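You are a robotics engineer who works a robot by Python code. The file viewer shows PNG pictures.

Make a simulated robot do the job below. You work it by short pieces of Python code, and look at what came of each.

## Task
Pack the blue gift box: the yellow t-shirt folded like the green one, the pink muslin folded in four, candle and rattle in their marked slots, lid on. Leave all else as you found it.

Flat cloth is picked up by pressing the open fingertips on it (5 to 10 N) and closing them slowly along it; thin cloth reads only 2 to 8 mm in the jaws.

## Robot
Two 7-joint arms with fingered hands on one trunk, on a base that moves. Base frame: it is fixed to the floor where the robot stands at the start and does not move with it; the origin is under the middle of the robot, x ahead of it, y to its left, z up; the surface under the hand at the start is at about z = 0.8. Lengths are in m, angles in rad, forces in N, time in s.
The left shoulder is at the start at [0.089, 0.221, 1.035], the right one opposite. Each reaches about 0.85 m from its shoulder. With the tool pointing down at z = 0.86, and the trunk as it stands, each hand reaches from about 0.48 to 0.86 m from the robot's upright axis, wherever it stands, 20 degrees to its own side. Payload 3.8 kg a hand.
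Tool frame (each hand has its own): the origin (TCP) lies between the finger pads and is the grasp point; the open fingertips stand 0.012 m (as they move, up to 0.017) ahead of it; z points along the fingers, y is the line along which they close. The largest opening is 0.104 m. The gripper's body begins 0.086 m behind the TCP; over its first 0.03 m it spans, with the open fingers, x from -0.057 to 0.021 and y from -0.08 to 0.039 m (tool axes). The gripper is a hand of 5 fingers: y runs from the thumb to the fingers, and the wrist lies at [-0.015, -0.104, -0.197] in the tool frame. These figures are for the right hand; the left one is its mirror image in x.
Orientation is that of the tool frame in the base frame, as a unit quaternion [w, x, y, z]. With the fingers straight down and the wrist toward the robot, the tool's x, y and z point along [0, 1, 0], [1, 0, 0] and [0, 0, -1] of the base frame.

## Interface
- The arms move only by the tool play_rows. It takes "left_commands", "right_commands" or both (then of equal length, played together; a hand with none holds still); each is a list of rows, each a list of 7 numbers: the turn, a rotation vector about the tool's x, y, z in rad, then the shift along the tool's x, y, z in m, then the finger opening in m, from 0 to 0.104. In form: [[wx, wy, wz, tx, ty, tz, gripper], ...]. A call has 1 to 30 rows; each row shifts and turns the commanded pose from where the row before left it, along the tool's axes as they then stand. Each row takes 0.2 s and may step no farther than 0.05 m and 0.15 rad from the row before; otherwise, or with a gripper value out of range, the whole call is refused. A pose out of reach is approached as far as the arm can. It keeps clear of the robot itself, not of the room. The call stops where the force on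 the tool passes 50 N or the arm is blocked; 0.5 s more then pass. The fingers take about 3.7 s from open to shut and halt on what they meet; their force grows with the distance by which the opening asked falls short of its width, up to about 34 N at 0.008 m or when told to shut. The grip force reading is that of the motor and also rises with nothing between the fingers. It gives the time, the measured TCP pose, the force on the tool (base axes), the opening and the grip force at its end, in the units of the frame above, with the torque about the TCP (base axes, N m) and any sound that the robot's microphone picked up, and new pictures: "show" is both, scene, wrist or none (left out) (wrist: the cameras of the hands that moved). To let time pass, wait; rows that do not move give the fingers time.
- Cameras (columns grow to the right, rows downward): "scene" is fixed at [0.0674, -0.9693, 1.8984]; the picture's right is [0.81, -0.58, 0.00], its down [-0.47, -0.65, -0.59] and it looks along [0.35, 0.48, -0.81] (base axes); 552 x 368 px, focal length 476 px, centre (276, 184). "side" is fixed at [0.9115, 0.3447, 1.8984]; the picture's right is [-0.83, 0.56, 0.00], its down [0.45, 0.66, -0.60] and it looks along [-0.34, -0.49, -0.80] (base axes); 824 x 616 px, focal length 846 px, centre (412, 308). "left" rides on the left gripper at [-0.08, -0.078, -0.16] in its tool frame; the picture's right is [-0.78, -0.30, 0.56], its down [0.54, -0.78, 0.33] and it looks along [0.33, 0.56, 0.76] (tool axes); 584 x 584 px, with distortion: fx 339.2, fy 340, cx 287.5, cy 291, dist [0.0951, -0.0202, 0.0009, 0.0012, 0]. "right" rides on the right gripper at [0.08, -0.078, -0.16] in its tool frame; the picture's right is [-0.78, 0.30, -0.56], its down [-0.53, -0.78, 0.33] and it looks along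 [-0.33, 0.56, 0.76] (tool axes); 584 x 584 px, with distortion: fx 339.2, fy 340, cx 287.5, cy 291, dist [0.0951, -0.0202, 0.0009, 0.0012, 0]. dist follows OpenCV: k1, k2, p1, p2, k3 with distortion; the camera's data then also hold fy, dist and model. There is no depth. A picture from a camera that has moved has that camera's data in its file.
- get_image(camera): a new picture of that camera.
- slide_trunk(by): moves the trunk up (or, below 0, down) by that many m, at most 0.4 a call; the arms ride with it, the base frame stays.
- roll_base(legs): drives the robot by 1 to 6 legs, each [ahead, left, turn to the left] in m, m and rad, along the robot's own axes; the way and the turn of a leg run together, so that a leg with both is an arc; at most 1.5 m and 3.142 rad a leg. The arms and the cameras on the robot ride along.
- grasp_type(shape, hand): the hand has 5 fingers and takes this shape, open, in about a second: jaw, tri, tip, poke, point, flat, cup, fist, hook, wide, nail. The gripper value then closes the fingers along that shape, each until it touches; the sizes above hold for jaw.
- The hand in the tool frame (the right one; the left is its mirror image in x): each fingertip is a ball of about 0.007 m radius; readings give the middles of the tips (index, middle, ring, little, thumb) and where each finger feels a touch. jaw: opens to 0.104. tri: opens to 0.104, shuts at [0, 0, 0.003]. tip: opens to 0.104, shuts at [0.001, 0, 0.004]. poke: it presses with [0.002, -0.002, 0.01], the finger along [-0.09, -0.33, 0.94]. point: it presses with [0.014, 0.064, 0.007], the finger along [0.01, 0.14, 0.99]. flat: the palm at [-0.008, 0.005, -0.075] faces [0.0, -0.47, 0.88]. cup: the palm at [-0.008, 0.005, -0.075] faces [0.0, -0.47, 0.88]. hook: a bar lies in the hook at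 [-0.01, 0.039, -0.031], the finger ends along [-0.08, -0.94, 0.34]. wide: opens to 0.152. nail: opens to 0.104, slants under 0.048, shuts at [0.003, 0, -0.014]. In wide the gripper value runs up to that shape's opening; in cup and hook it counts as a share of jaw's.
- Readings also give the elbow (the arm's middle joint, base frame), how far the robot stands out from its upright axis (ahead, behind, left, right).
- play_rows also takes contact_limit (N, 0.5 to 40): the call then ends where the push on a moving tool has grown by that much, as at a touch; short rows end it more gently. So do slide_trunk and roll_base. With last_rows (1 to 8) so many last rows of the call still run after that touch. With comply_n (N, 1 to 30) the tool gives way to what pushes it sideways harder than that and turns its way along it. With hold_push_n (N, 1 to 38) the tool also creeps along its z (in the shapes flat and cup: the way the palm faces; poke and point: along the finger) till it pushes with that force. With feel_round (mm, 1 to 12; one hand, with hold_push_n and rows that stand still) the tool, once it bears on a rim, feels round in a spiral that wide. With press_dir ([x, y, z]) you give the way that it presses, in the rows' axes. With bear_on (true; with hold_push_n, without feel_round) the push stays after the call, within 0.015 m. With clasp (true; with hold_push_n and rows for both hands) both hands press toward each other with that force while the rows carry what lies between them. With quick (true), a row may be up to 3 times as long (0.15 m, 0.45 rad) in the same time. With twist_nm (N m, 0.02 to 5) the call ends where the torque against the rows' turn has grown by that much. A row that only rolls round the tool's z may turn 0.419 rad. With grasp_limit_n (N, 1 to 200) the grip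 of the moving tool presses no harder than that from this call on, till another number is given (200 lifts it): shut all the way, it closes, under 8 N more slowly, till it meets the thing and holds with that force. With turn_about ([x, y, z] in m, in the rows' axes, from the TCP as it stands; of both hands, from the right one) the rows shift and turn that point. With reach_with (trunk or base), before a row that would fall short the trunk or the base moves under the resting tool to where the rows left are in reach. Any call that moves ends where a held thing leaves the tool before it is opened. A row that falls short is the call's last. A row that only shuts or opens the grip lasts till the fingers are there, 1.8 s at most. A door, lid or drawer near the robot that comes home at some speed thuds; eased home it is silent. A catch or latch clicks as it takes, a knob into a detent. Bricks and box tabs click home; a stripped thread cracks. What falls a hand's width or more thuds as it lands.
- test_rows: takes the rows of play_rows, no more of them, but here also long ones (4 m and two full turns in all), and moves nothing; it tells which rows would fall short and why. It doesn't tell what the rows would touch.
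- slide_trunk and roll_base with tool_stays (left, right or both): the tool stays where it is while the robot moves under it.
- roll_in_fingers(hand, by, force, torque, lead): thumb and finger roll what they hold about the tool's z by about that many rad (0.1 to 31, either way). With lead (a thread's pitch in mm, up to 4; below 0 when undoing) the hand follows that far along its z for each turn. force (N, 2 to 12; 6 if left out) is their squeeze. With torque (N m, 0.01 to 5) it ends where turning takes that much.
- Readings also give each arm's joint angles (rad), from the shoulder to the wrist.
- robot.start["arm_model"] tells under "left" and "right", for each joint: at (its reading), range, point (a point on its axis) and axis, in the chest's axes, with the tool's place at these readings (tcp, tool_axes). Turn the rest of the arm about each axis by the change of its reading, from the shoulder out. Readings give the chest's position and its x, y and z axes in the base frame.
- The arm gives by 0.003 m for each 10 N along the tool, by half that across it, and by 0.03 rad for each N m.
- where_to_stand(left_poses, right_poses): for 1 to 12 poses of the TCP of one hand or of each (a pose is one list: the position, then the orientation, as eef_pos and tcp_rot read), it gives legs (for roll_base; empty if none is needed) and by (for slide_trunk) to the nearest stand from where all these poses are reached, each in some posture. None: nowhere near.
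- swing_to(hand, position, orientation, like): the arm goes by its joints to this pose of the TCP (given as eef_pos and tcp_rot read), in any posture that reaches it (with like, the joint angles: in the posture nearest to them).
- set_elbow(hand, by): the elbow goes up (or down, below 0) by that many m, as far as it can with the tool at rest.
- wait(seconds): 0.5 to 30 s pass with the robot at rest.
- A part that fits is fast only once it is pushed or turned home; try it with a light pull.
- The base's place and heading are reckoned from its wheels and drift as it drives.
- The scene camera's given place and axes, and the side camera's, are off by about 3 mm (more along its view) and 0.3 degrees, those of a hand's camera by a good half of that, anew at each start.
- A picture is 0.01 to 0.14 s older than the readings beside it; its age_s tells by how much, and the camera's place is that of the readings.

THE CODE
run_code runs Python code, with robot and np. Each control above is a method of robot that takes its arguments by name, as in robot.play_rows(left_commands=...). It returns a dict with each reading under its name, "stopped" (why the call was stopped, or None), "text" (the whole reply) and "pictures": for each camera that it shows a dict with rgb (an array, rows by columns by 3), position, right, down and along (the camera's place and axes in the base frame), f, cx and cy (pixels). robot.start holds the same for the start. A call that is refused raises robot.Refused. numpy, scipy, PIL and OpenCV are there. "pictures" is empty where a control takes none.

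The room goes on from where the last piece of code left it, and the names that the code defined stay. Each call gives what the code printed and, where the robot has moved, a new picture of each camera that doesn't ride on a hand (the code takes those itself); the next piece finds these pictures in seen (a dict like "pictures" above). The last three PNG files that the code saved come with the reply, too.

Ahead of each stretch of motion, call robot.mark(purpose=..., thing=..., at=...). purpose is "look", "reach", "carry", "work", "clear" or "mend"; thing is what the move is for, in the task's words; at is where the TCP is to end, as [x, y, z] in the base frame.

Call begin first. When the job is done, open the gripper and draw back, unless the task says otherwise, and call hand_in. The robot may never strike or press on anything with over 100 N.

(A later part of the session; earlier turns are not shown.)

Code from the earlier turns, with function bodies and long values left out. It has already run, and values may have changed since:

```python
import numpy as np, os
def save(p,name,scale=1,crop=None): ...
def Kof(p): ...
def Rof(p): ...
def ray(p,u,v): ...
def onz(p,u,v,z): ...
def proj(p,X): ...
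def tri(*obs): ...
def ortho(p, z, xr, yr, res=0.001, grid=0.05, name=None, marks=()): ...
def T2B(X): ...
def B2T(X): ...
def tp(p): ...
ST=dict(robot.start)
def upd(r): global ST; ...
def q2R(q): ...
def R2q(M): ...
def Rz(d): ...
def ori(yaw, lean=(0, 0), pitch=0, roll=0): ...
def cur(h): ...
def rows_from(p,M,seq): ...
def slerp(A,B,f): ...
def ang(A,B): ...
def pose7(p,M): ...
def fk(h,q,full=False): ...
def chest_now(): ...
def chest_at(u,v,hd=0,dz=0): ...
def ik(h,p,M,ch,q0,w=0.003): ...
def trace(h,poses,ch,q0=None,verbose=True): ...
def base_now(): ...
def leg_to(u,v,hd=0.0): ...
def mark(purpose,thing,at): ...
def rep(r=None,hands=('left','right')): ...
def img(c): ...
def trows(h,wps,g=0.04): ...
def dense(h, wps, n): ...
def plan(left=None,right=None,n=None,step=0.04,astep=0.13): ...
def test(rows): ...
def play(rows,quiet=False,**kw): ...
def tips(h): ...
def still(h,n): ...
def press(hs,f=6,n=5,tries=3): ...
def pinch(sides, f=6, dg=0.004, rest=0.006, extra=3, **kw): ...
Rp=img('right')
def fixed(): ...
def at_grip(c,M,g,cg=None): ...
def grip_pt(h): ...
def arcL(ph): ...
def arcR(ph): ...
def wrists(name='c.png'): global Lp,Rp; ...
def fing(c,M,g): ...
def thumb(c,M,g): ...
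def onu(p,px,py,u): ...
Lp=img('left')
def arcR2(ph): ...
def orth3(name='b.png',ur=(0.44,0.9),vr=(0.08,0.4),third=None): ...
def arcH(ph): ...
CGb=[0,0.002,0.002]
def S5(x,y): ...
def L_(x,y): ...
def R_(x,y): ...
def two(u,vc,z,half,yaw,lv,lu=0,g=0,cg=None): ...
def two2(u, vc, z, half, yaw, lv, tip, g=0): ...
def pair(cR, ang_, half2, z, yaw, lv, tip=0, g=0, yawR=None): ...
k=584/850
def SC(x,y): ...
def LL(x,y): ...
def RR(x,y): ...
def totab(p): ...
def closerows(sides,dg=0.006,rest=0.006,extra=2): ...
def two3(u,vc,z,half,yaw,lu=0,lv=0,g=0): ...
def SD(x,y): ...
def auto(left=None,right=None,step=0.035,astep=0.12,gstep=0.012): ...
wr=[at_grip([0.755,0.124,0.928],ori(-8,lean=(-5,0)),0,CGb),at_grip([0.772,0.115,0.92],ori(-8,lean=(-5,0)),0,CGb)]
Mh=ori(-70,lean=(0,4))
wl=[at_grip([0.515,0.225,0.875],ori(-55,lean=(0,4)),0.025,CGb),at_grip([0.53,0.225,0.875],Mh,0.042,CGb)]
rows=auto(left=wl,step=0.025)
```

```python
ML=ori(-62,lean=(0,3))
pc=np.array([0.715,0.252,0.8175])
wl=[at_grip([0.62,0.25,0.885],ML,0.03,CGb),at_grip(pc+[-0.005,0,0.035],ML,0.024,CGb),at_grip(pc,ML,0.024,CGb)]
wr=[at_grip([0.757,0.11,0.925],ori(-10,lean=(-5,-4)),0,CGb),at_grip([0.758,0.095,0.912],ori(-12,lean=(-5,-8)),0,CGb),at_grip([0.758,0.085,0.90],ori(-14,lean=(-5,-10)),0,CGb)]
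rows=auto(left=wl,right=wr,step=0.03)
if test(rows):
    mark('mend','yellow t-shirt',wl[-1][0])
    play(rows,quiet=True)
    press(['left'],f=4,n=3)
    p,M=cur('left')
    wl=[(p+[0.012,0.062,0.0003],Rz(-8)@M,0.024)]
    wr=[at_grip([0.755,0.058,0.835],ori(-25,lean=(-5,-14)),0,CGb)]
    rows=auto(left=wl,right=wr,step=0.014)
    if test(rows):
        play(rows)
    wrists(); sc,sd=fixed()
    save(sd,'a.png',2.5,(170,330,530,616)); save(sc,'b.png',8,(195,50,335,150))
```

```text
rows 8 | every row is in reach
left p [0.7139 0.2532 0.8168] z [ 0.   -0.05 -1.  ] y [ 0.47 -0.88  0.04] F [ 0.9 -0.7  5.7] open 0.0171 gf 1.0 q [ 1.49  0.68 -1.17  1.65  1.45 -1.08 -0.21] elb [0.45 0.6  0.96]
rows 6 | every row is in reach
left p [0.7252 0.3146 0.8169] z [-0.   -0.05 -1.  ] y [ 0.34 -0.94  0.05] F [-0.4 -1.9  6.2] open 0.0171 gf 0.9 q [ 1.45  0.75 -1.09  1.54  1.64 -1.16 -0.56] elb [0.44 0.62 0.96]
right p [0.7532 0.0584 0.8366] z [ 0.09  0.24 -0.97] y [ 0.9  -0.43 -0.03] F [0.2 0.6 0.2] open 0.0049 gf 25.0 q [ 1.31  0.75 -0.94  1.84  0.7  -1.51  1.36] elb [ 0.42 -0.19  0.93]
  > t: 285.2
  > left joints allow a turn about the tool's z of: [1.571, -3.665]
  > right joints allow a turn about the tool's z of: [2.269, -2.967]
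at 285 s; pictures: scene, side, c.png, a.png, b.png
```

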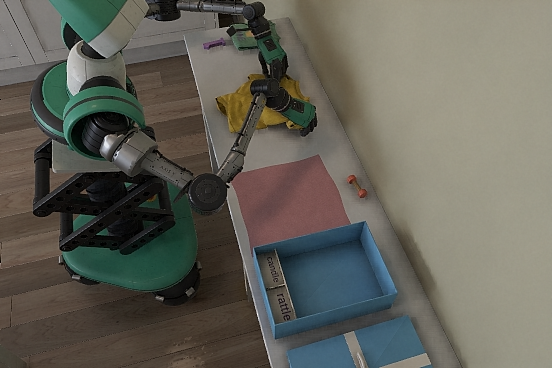

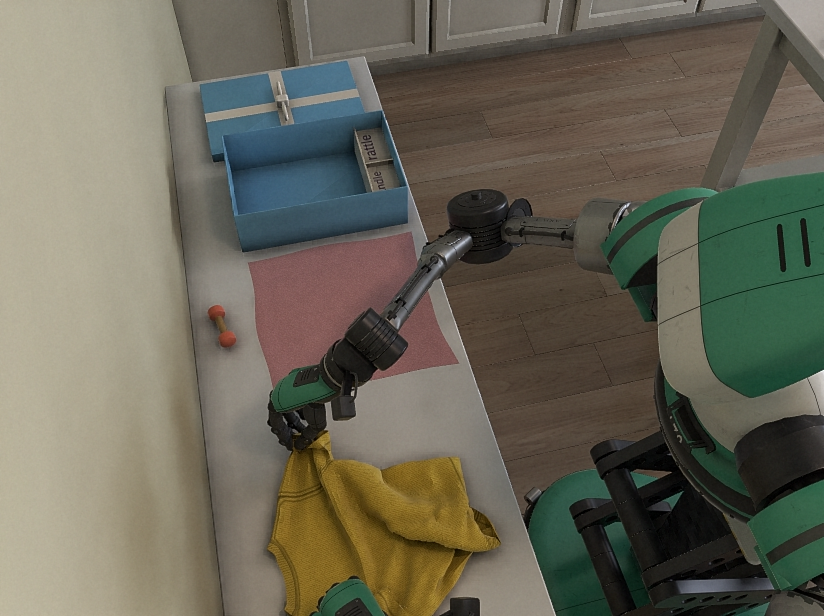

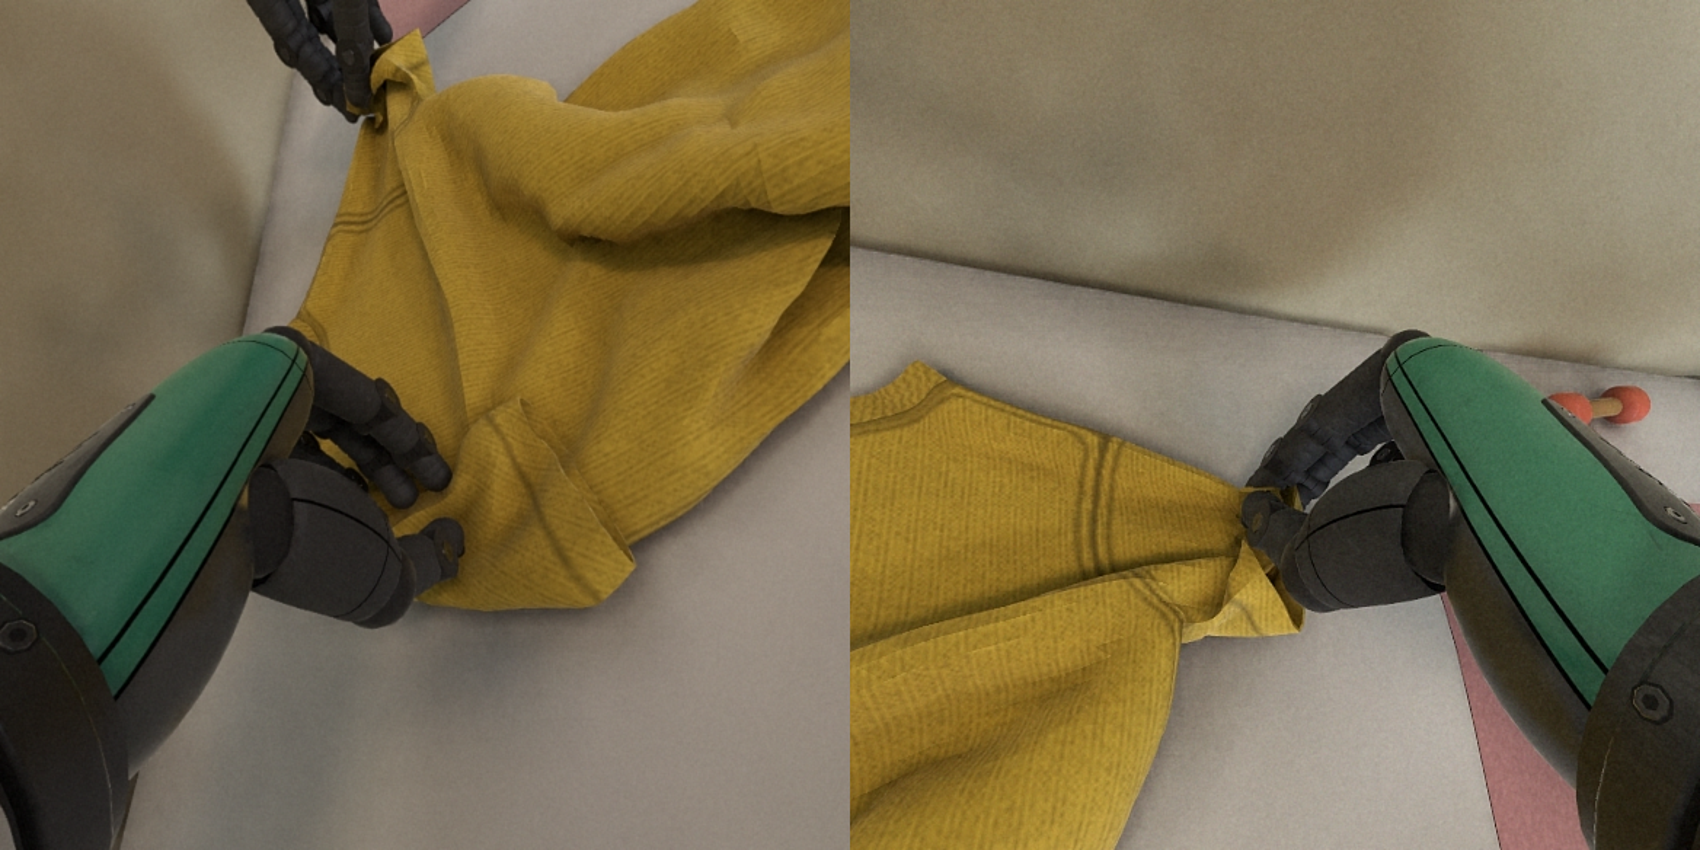

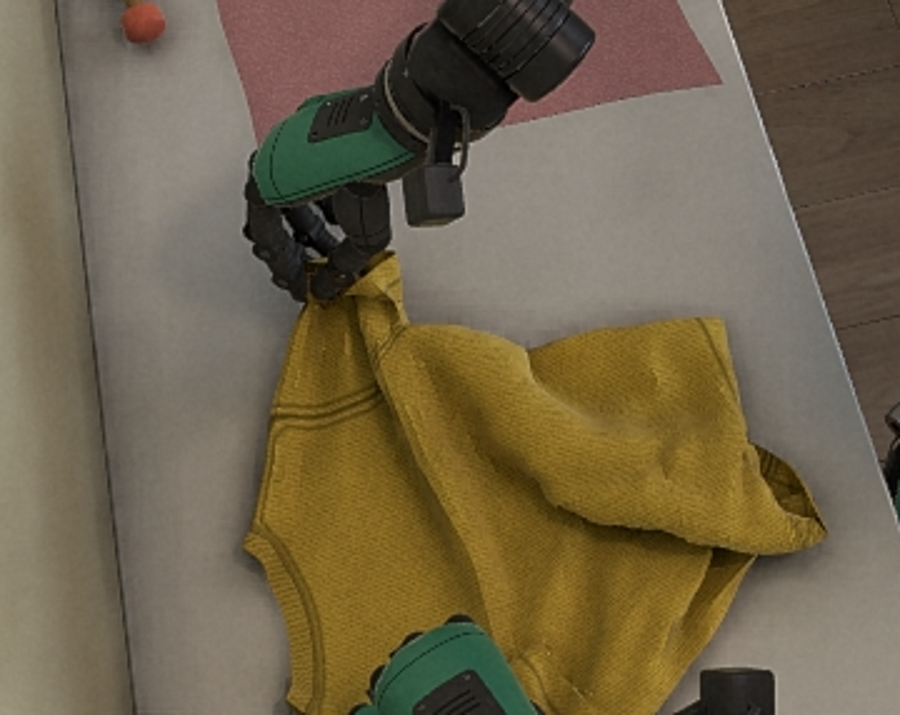

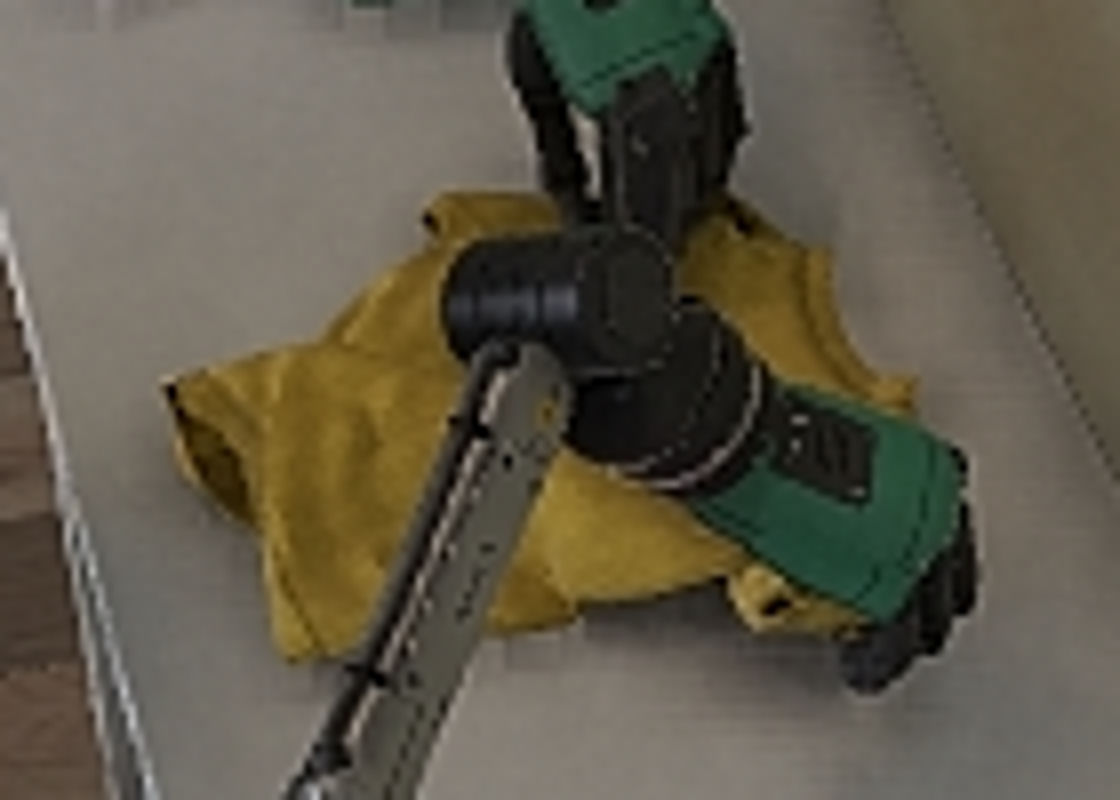

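```python
mark('mend','yellow t-shirt',cur('left')[0]+[-0.195,0,0])
r=upd(robot.roll_base(legs=[[-0.195,0,0]])); rep(r,['left','right']); print(r['stopped'],base_now())
wrists(); sc,sd=fixed()
save(sd,'a.png',2.5,(270,330,630,616)); save(sc,'b.png',6,(150,40,330,180))
```

```text
left p [0.5313 0.3154 0.8176] z [-0.01 -0.05 -1.  ] y [ 0.34 -0.94  0.05] F [-0.5 -0.5  6. ] open 0.0174 gf 1.0 q [ 1.45  0.75 -1.09  1.54  1.64 -1.16 -0.56] elb [0.25 0.62 0.96]
right p [0.5584 0.0588 0.8373] z [ 0.09  0.24 -0.97] y [ 0.9  -0.43 -0.03] F [0.1 0.4 0.5] open 0.0049 gf 25.2 q [ 1.31  0.75 -0.94  1.84  0.7  -1.51  1.36] elb [ 0.22 -0.19  0.93]
None (np.float64(-0.060745380841971), np.float64(0.22215476296123815), np.float64(-0.01618882034913971))
at 289 s; pictures: scene, side, c.png, a.png, b.png
```

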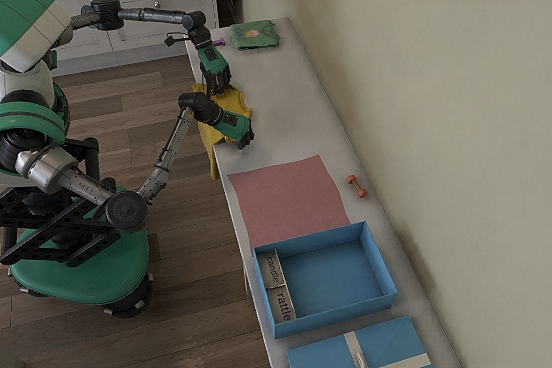

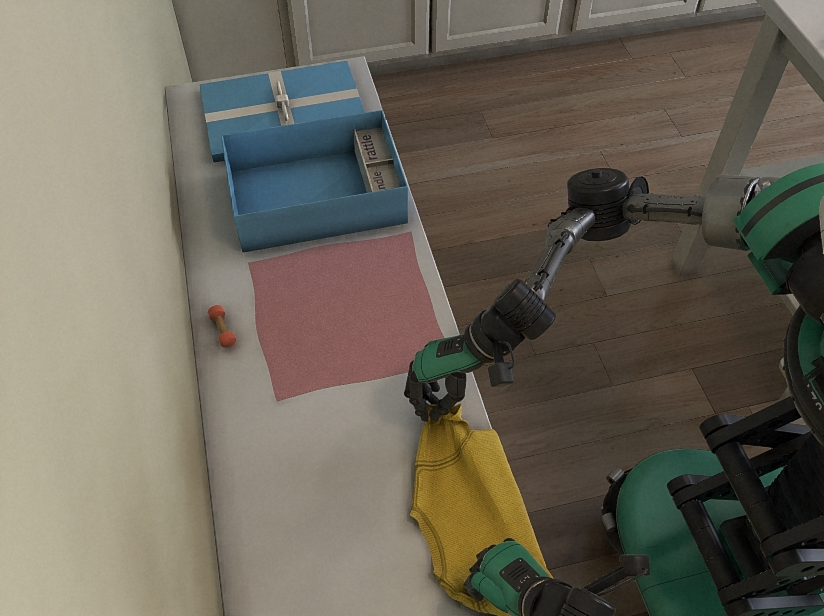

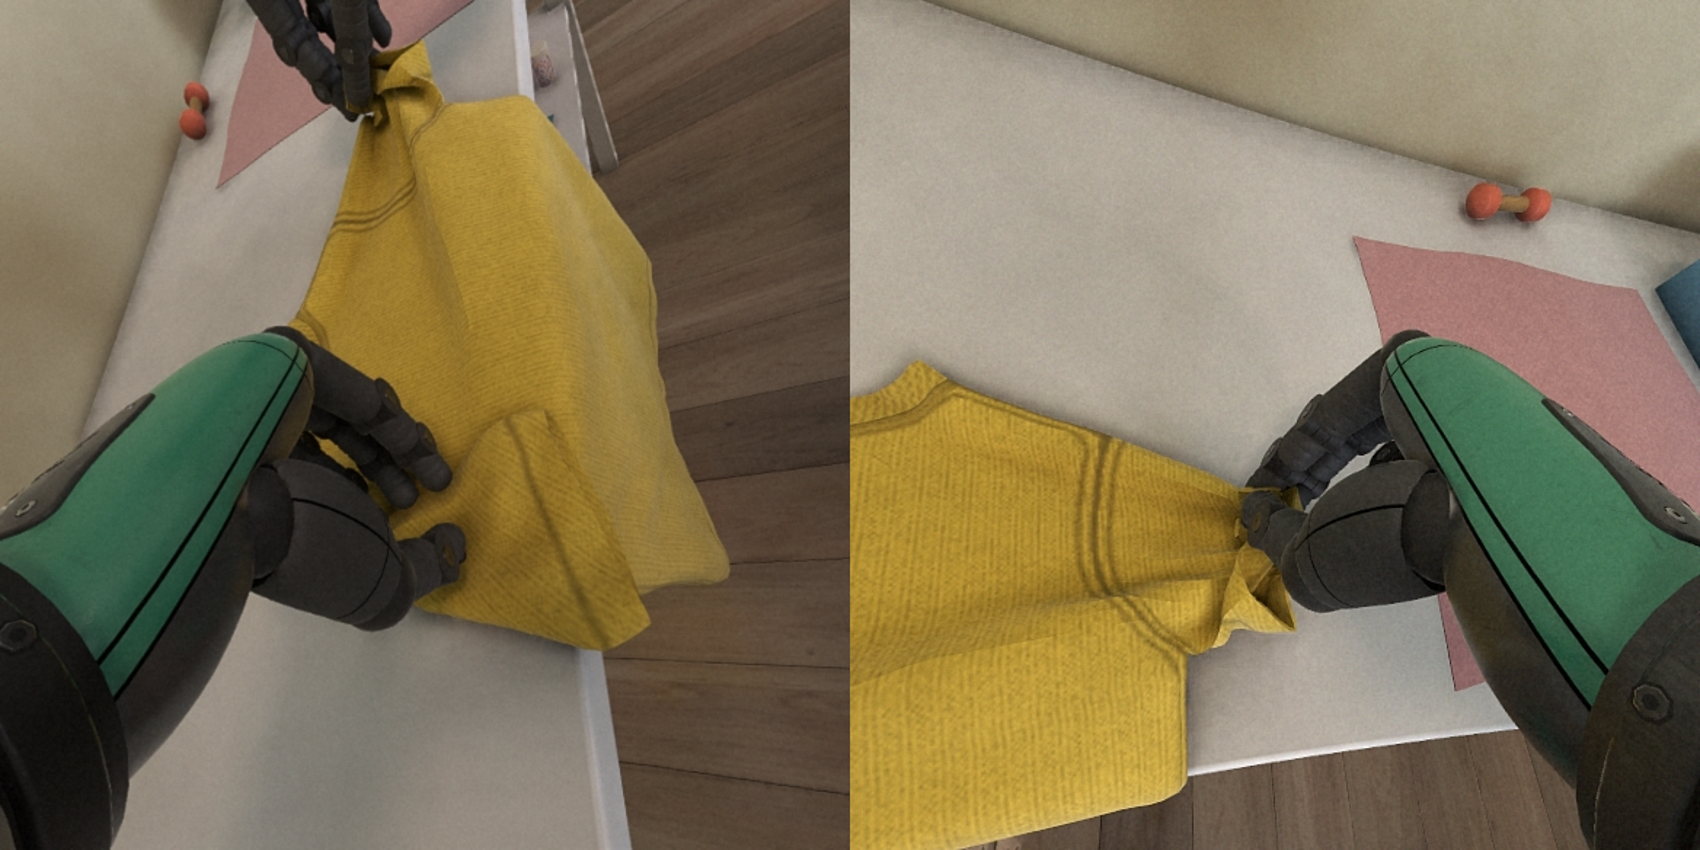

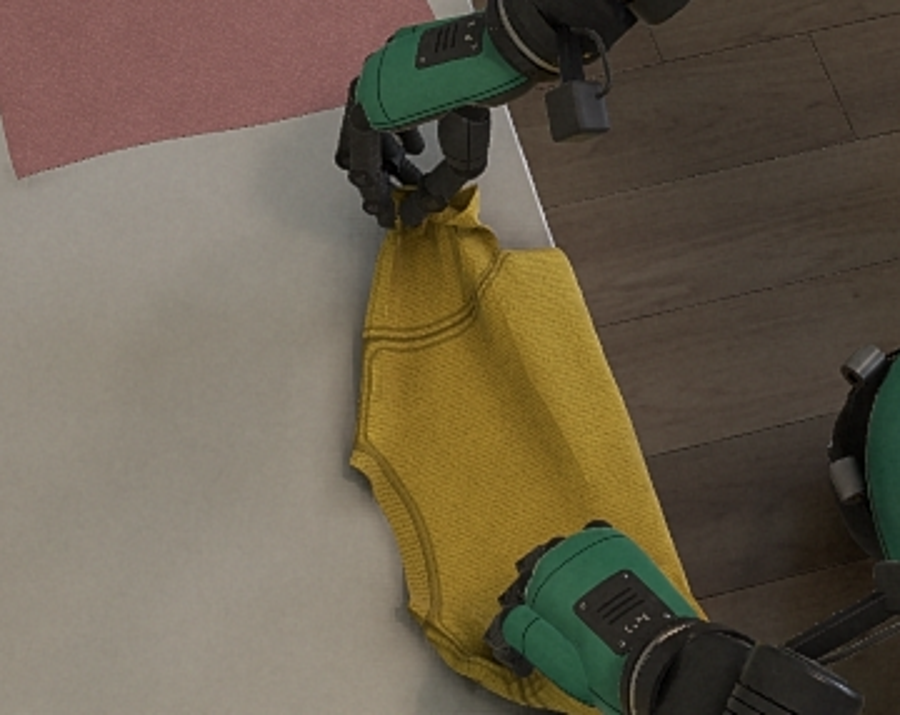

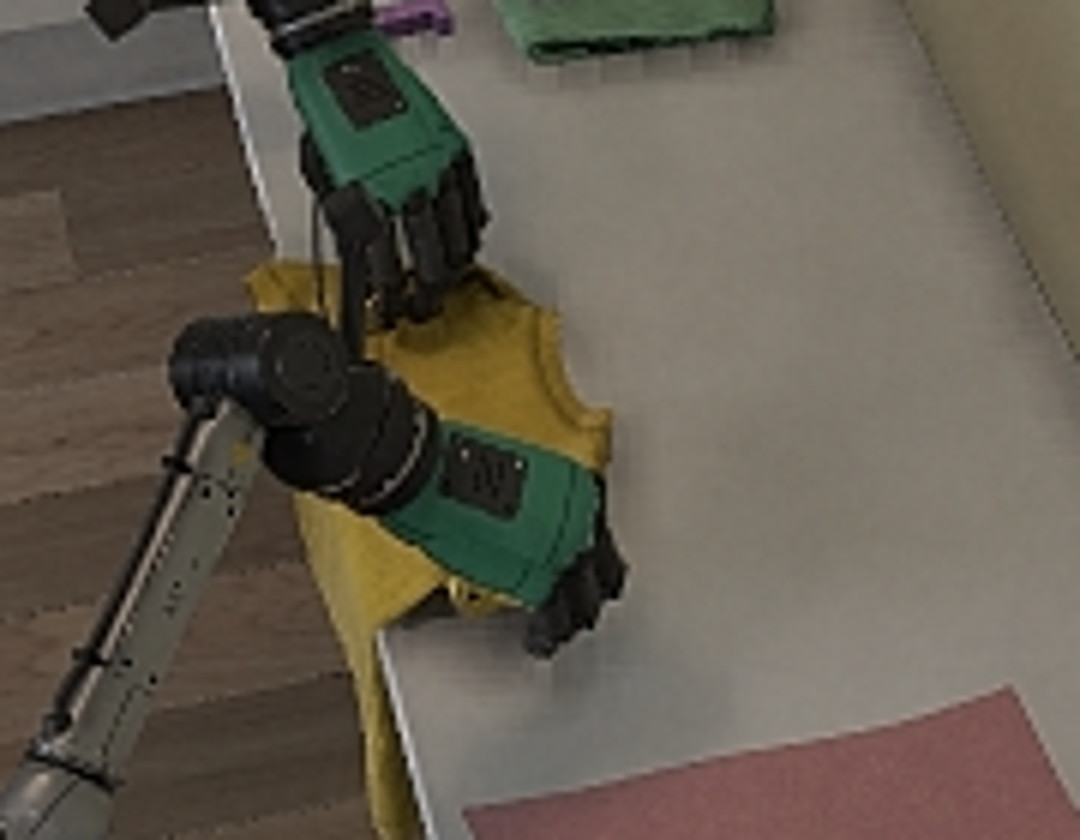

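```python
def SD2(x,y): return (sd,270+x/2.5,330+y/2.5)
print(tri(SD2(350,461),RR(918,362)), onz(*SD2(350,461),0.81), onz(*SD2(410,608),0.81), onz(*SD2(553,247),0.805))
print(onz(sc,150+610/6,40+412/6,0.81),onz(sc,150+556/6,40+313/6,0.81))
for xy in [(650,265),(657,345),(725,575),(660,585)]: print(xy,onu(Lp,xy[0]*k,xy[1]*k,0.465))
save(Lp,'a.png',3,(330,40,560,470)); save(sc,'b.png',6,(170,70,260,200))
```

```text
(array([0.6288, 0.1858, 0.8092]), [0.0027, 0.0027]) [0.6271 0.1882 0.81  ] [0.6165 0.2741 0.81  ] [0.4799 0.0874 0.805 ]
[0.6194 0.1959 0.81  ] [0.6093 0.2786 0.81  ]
(650, 265) [ 0.465  -0.2426  0.2423]
(657, 345) [0.465  0.0589 0.4789]
(725, 575) [0.465  0.2755 0.3932]
(660, 585) [0.465  0.3369 0.756 ]
at 289 s; pictures: a.png, b.png
```

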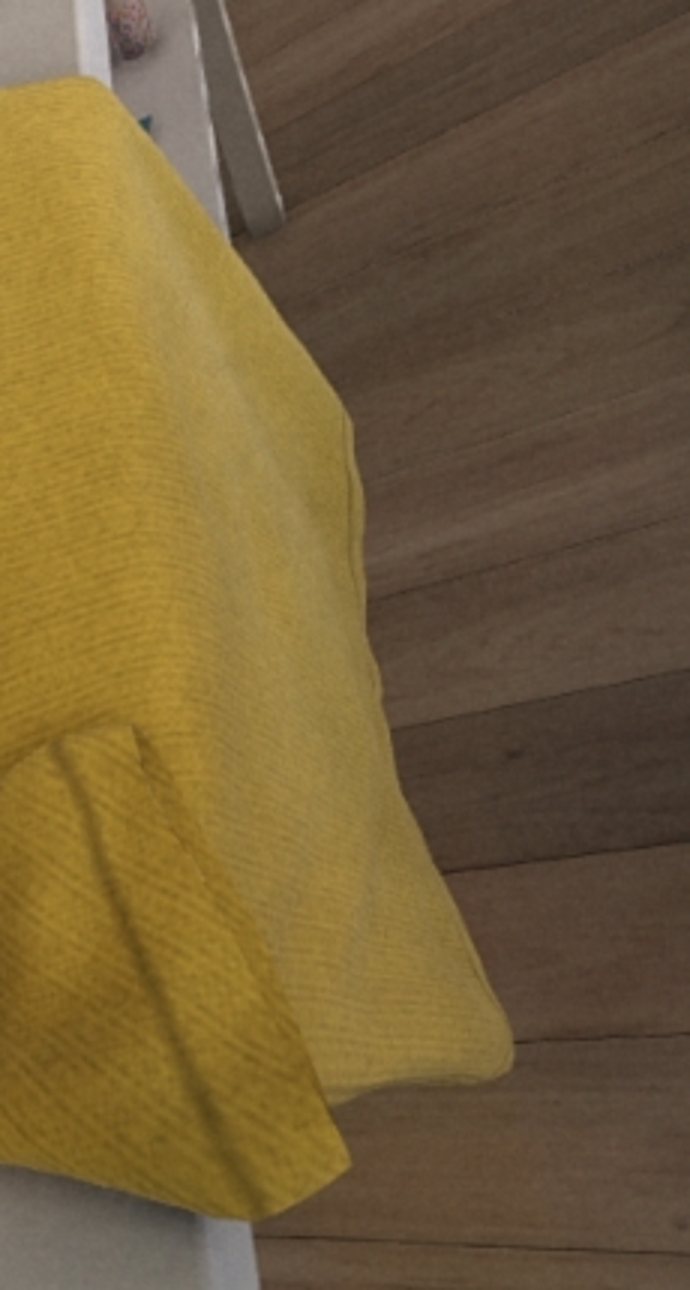

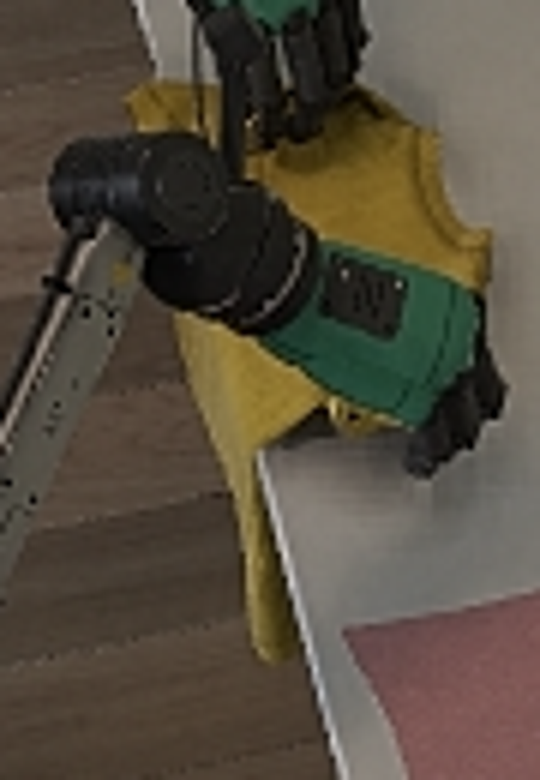

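```python
p,M=cur('left'); pr,Mr=cur('right')
wl=[(p+[0.084,-0.004,-0.0012],Rz(-4)@M,0.024)]
wr=[(pr+[0.052,-0.008,-0.005],Mr,0)]
rows=auto(left=wl,right=wr,step=0.014)
mark('mend','yellow t-shirt',p+[0.244,-0.004,0])
if test(rows):
    play(rows)
    r=upd(robot.roll_base(legs=[[0.16,0,0]])); rep(r,['left','right']); print(r['stopped'],base_now())
wrists(); sc,sd=fixed()
save(sd,'a.png',2.5,(170,330,530,616)); save(sc,'b.png',6,(170,30,350,170))
```

```text
rows 7 | every row is in reach
left p [0.615  0.3115 0.8182] z [-0.01 -0.05 -1.  ] y [ 0.27 -0.96  0.05] F [-1.3 -0.8  4. ] open 0.0174 gf 0.4 q [ 1.57  0.44 -1.06  0.96  1.68 -1.29 -0.9 ] elb [0.3  0.54 0.97]
right p [0.6101 0.0518 0.8318] z [ 0.08  0.24 -0.97] y [ 0.9  -0.43 -0.03] F [0.1 0.4 0.3] open 0.0049 gf 25.3 q [ 1.36  0.65 -0.94  1.6   0.69 -1.43  1.25] elb [ 0.25 -0.16  0.93]
  > t: 290.8
  > left joints allow a turn about the tool's z of: [0.349, -2.793]
  > right joints allow a turn about the tool's z of: [1.571, -2.269]
left p [0.7745 0.307  0.818 ] z [-0.01 -0.05 -1.  ] y [ 0.27 -0.96  0.04] F [-0.1 -0.8  3.1] open 0.0174 gf 0.9 q [ 1.57  0.44 -1.06  0.96  1.68 -1.29 -0.89] elb [0.46 0.53 0.97]
right p [0.7687 0.0475 0.8322] z [ 0.08  0.24 -0.97] y [ 0.9  -0.43 -0.03] F [0.1 0.5 0.6] open 0.0049 gf 25.0 q [ 1.36  0.65 -0.94  1.6   0.69 -1.43  1.25] elb [ 0.4  -0.16  0.93]
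None (np.float64(0.09575158725844518), np.float64(0.22021853586264792), np.float64(-0.013188820349139707))
at 293 s; pictures: scene, side, c.png, a.png, b.png
```

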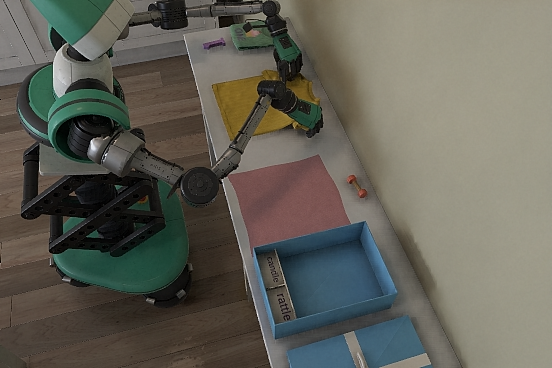

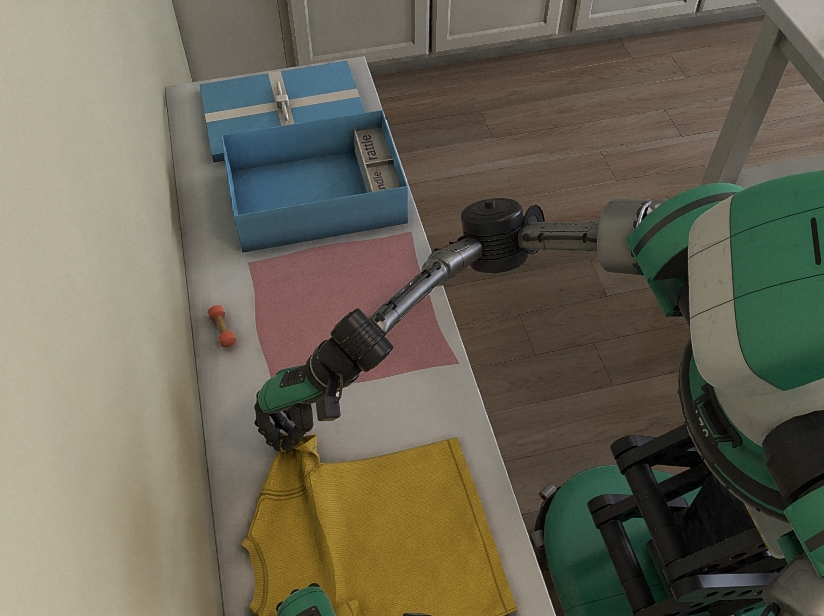

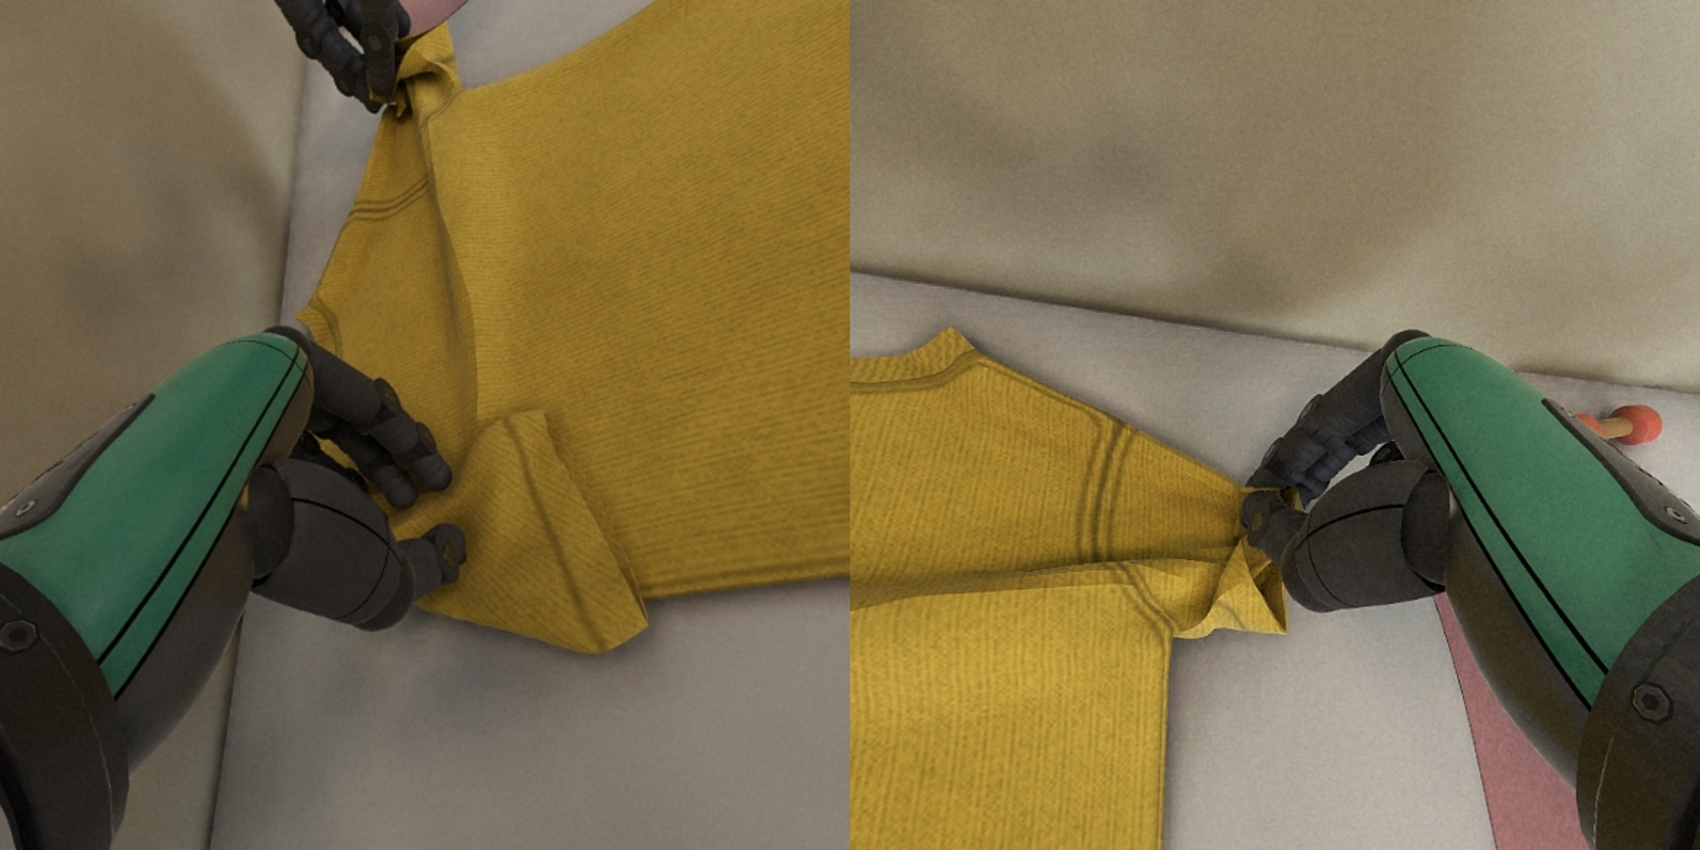

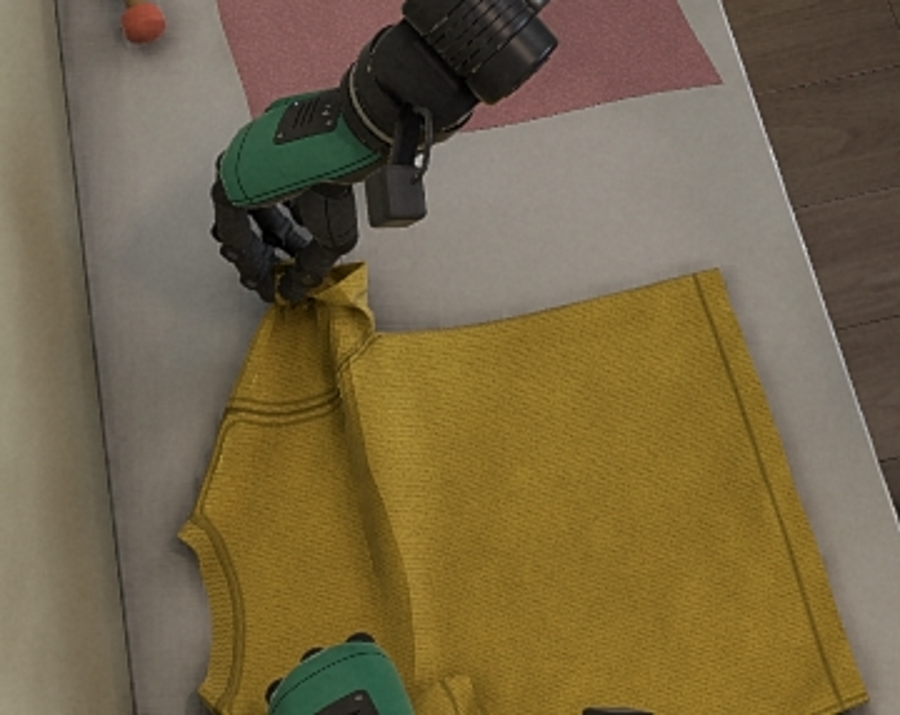

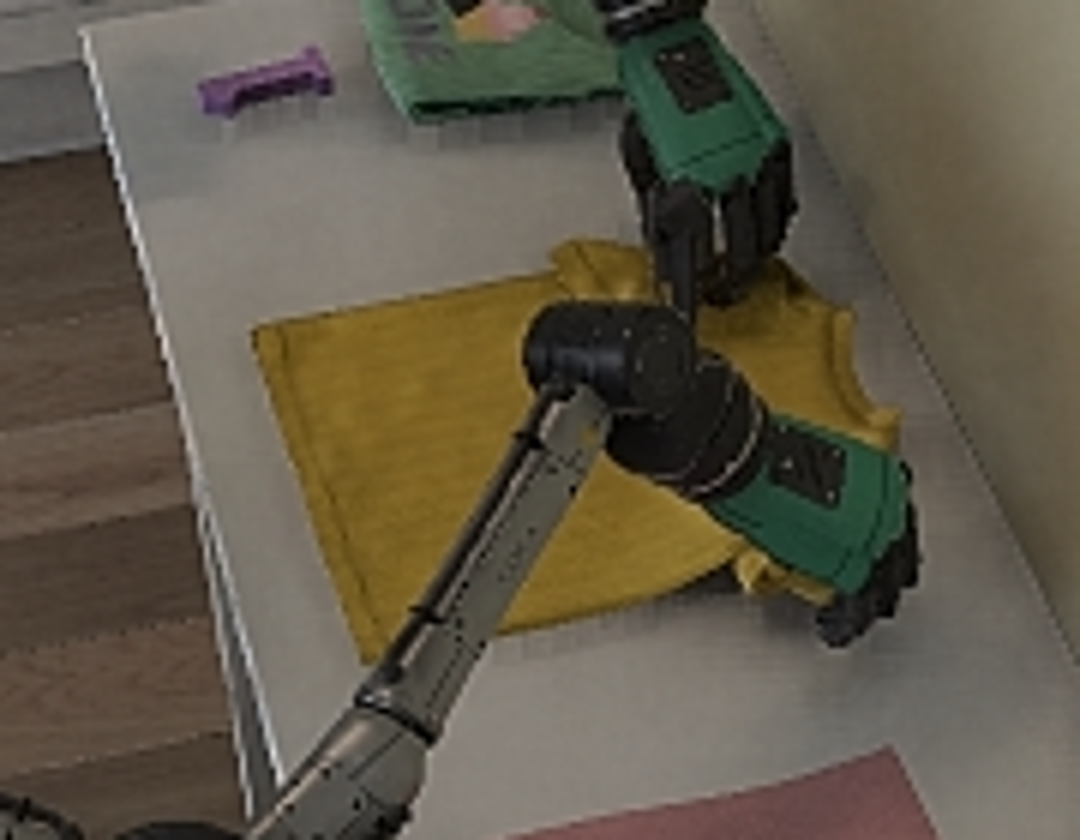

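```python
print('hemR',onz(*SD(718,268),0.805),'hemL',onz(*SD(869,700),0.805))
print('collar',onz(*SD(177,536),0.808),onz(*SD(198,694),0.808),onz(Rp,(950-850)*k,327*k,0.802))
print('armpit R',tri(SD(376,335),RR(1172,637),LL(463,90)))
print('L cuff',onz(Lp,541*k,411*k,0.812),onz(Lp,648*k,627*k,0.808),onz(Lp,595*k,654*k,0.808),onz(Lp,645*k,600*k,0.805))
print(tips('right'))
```

```text
hemR [0.5317 0.0885 0.805 ] hemL [0.525  0.3442 0.805 ]
collar [0.8554 0.1732 0.808 ] [0.8556 0.2587 0.808 ] [0.8607 0.1648 0.802 ]
armpit R (array([0.7304, 0.0848, 0.8248]), [0.0065, 0.0047, 0.0025])
L cuff [0.7249 0.2762 0.812 ] [0.7088 0.3524 0.808 ] [0.7253 0.3582 0.808 ] [0.7081 0.3449 0.805 ]
[[0.7806 0.0451 0.8283]
 [0.771  0.0351 0.8262]
 [0.7603 0.0211 0.8254]
 [0.7545 0.0044 0.833 ]
 [0.7703 0.0483 0.8344]]
at 293 s; pictures: none, as the robot has not moved
```

```python
MLh=ori(-85,lean=(0,0))
t0=np.array([0.553,0.121,0.8135])
p,M=cur('left')
wl=[(p+[-0.005,0,0.04],M,0.028),at_grip([0.65,0.22,0.88],ori(-80,lean=(0,6)),0.032,CGb),thumb(t0+[0.003,0.004,0.03],MLh,0.032),thumb(t0,MLh,0.032)]
rows=auto(left=wl)
# check the fold that follows
WL=[at_grip([0.553,0.135,0.845],ori(-88,lean=(0,15)),0,CGb),at_grip([0.553,0.178,0.830],ori(-88,lean=(0,35)),0,CGb)]
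WR=[at_grip([0.775,0.15,0.925],ori(-22,lean=(-5,-10)),0,CGb),at_grip([0.775,0.261,0.835],ori(-22,lean=(-5,-5)),0,CGb)]
ch=chest_at(*base_now())
trace('left',[(wl[-1][0],wl[-1][1])]+[(w[0],w[1]) for w in WL],ch); trace('right',[(w[0],w[1]) for w in WR],ch)
if test(rows):
    mark('reach','yellow t-shirt',wl[-1][0])
    play(rows); print(tips('left'))
    wrists()
```

```text
left [0.555 0.097 0.816] err 0.0000 0.000 q [ 1.5   0.32 -1.26  1.75  1.36 -1.17 -0.16] elb [0.46 0.51 0.94] wr [0.56 0.2  1.01]
left [0.553 0.137 0.846] err 0.0000 0.000 q [ 1.35  0.56 -1.09  1.91  1.54 -1.03 -0.38] elb [0.42 0.57 0.92] wr [0.56 0.29 1.01]
left [0.553 0.181 0.83 ] err 0.0000 0.000 q [ 0.95  0.72 -0.83  1.96  1.84 -0.85 -0.85] elb [0.35 0.62 0.86] wr [0.56 0.38 0.93]
right [0.773 0.15  0.927] err 0.0000 0.000 q [ 1.6   0.39 -0.99  1.5   0.67 -1.65  1.25] elb [ 0.46 -0.09  0.98] wr [0.65 0.14 1.12]
right [0.773 0.262 0.837] err 0.0000 0.000 q [ 1.56  0.08 -1.18  1.24  0.49 -1.58  1.39] elb [0.47 0.   0.96] wr [0.65 0.27 1.03]
rows 11 | every row is in reach
left p [0.5562 0.0971 0.8161] z [-0. -0. -1.] y [ 0.09 -1.    0.  ] F [-0.1 -0.1 -0.3] open 0.031 gf 0.1 q [ 1.52  0.36 -1.27  1.75  1.39 -1.15 -0.16] elb [0.46 0.51 0.95]
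  > t: 295.7
  > left joints allow a turn about the tool's z of: [1.396, -2.793]
[[0.5526 0.0736 0.8118]
 [0.5687 0.0751 0.8115]
 [0.5851 0.0757 0.8159]
 [0.601  0.0758 0.8279]
 [0.5539 0.1209 0.8127]]
at 296 s; pictures: scene, side, c.png
```

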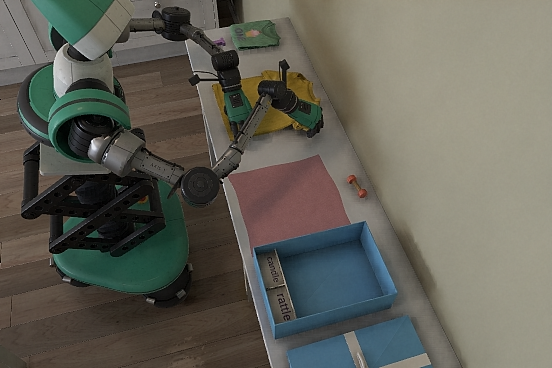

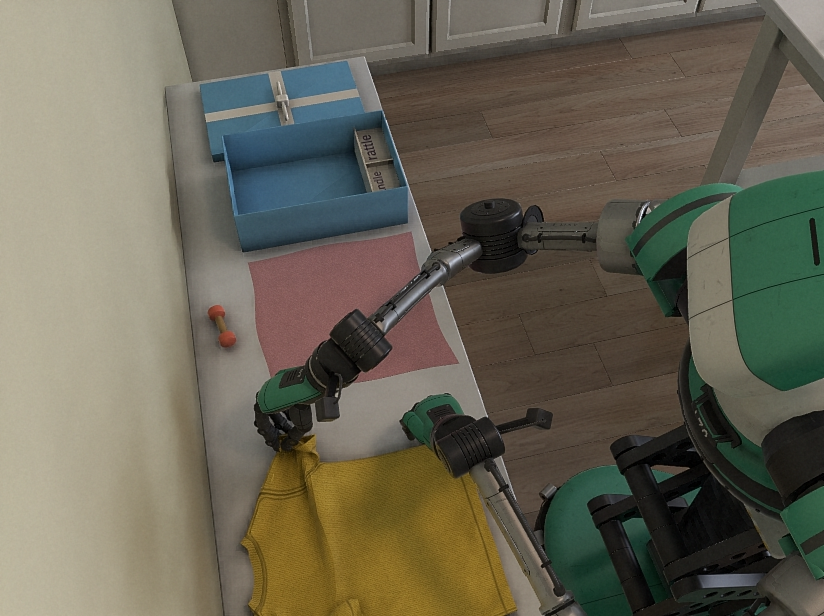

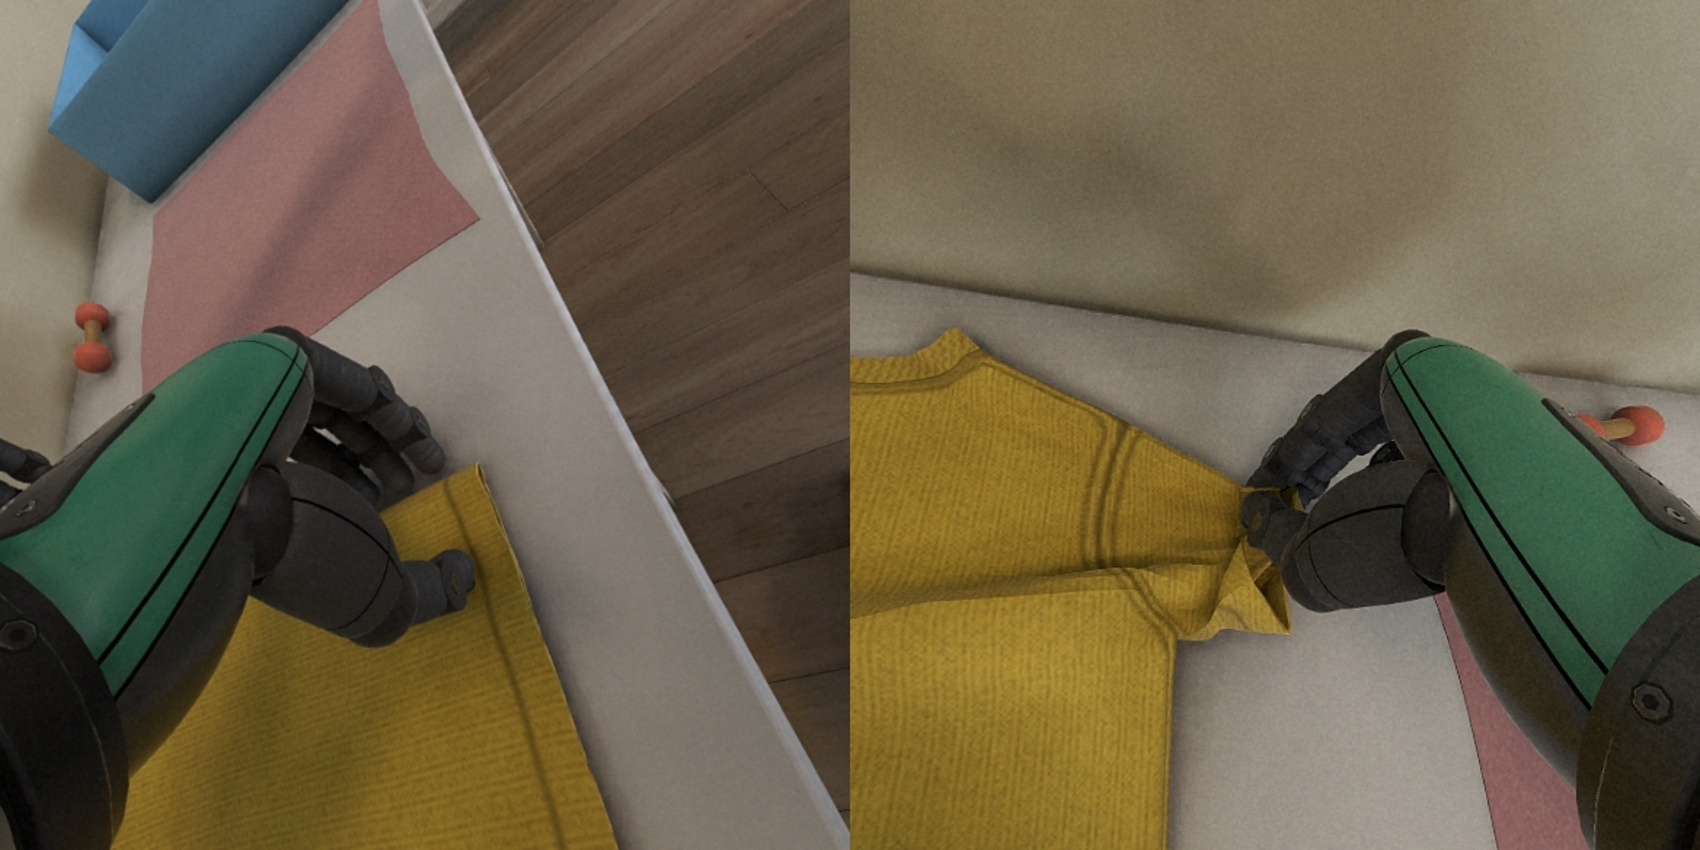

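```python
mark('work','yellow t-shirt',cur('left')[0])
press(['left'],f=6,n=3)
pinch({'left':-0.8},f=6,grasp_limit_n=16)
print(tips('left'))
wrists()
```

```text
left p [0.5555 0.097  0.8151] z [ 0. -0. -1.] y [ 0.09 -1.    0.  ] F [-0.3  0.4  7.6] open 0.0319 gf 0.1 q [ 1.52  0.36 -1.28  1.75  1.38 -1.15 -0.16] elb [0.46 0.51 0.95]
left p [0.555  0.1067 0.8142] z [ 0.   -0.01 -1.  ] y [ 0.09 -1.    0.01] F [ 1.6 -2.2  7.2] open 0.0075 gf 15.4 q [ 1.5   0.39 -1.26  1.78  1.39 -1.14 -0.17] elb [0.45 0.52 0.95]
  > t: 299.3
  > left_mean force: [-0.91, -2.2, 6.85]
  > left_touch: [[-0.01, 0.0115, 0.0114], -, -, -, -]
  > right_mean force: [0.0, 0.33, 0.54]
  > left joints allow a turn about the tool's z of: [1.396, -2.967]
[[0.5502 0.0946 0.8095]
 [0.5669 0.099  0.8115]
 [0.5825 0.1028 0.8142]
 [0.5981 0.1027 0.8267]
 [0.5527 0.1084 0.8144]]
at 299 s; pictures: scene, side, c.png
```

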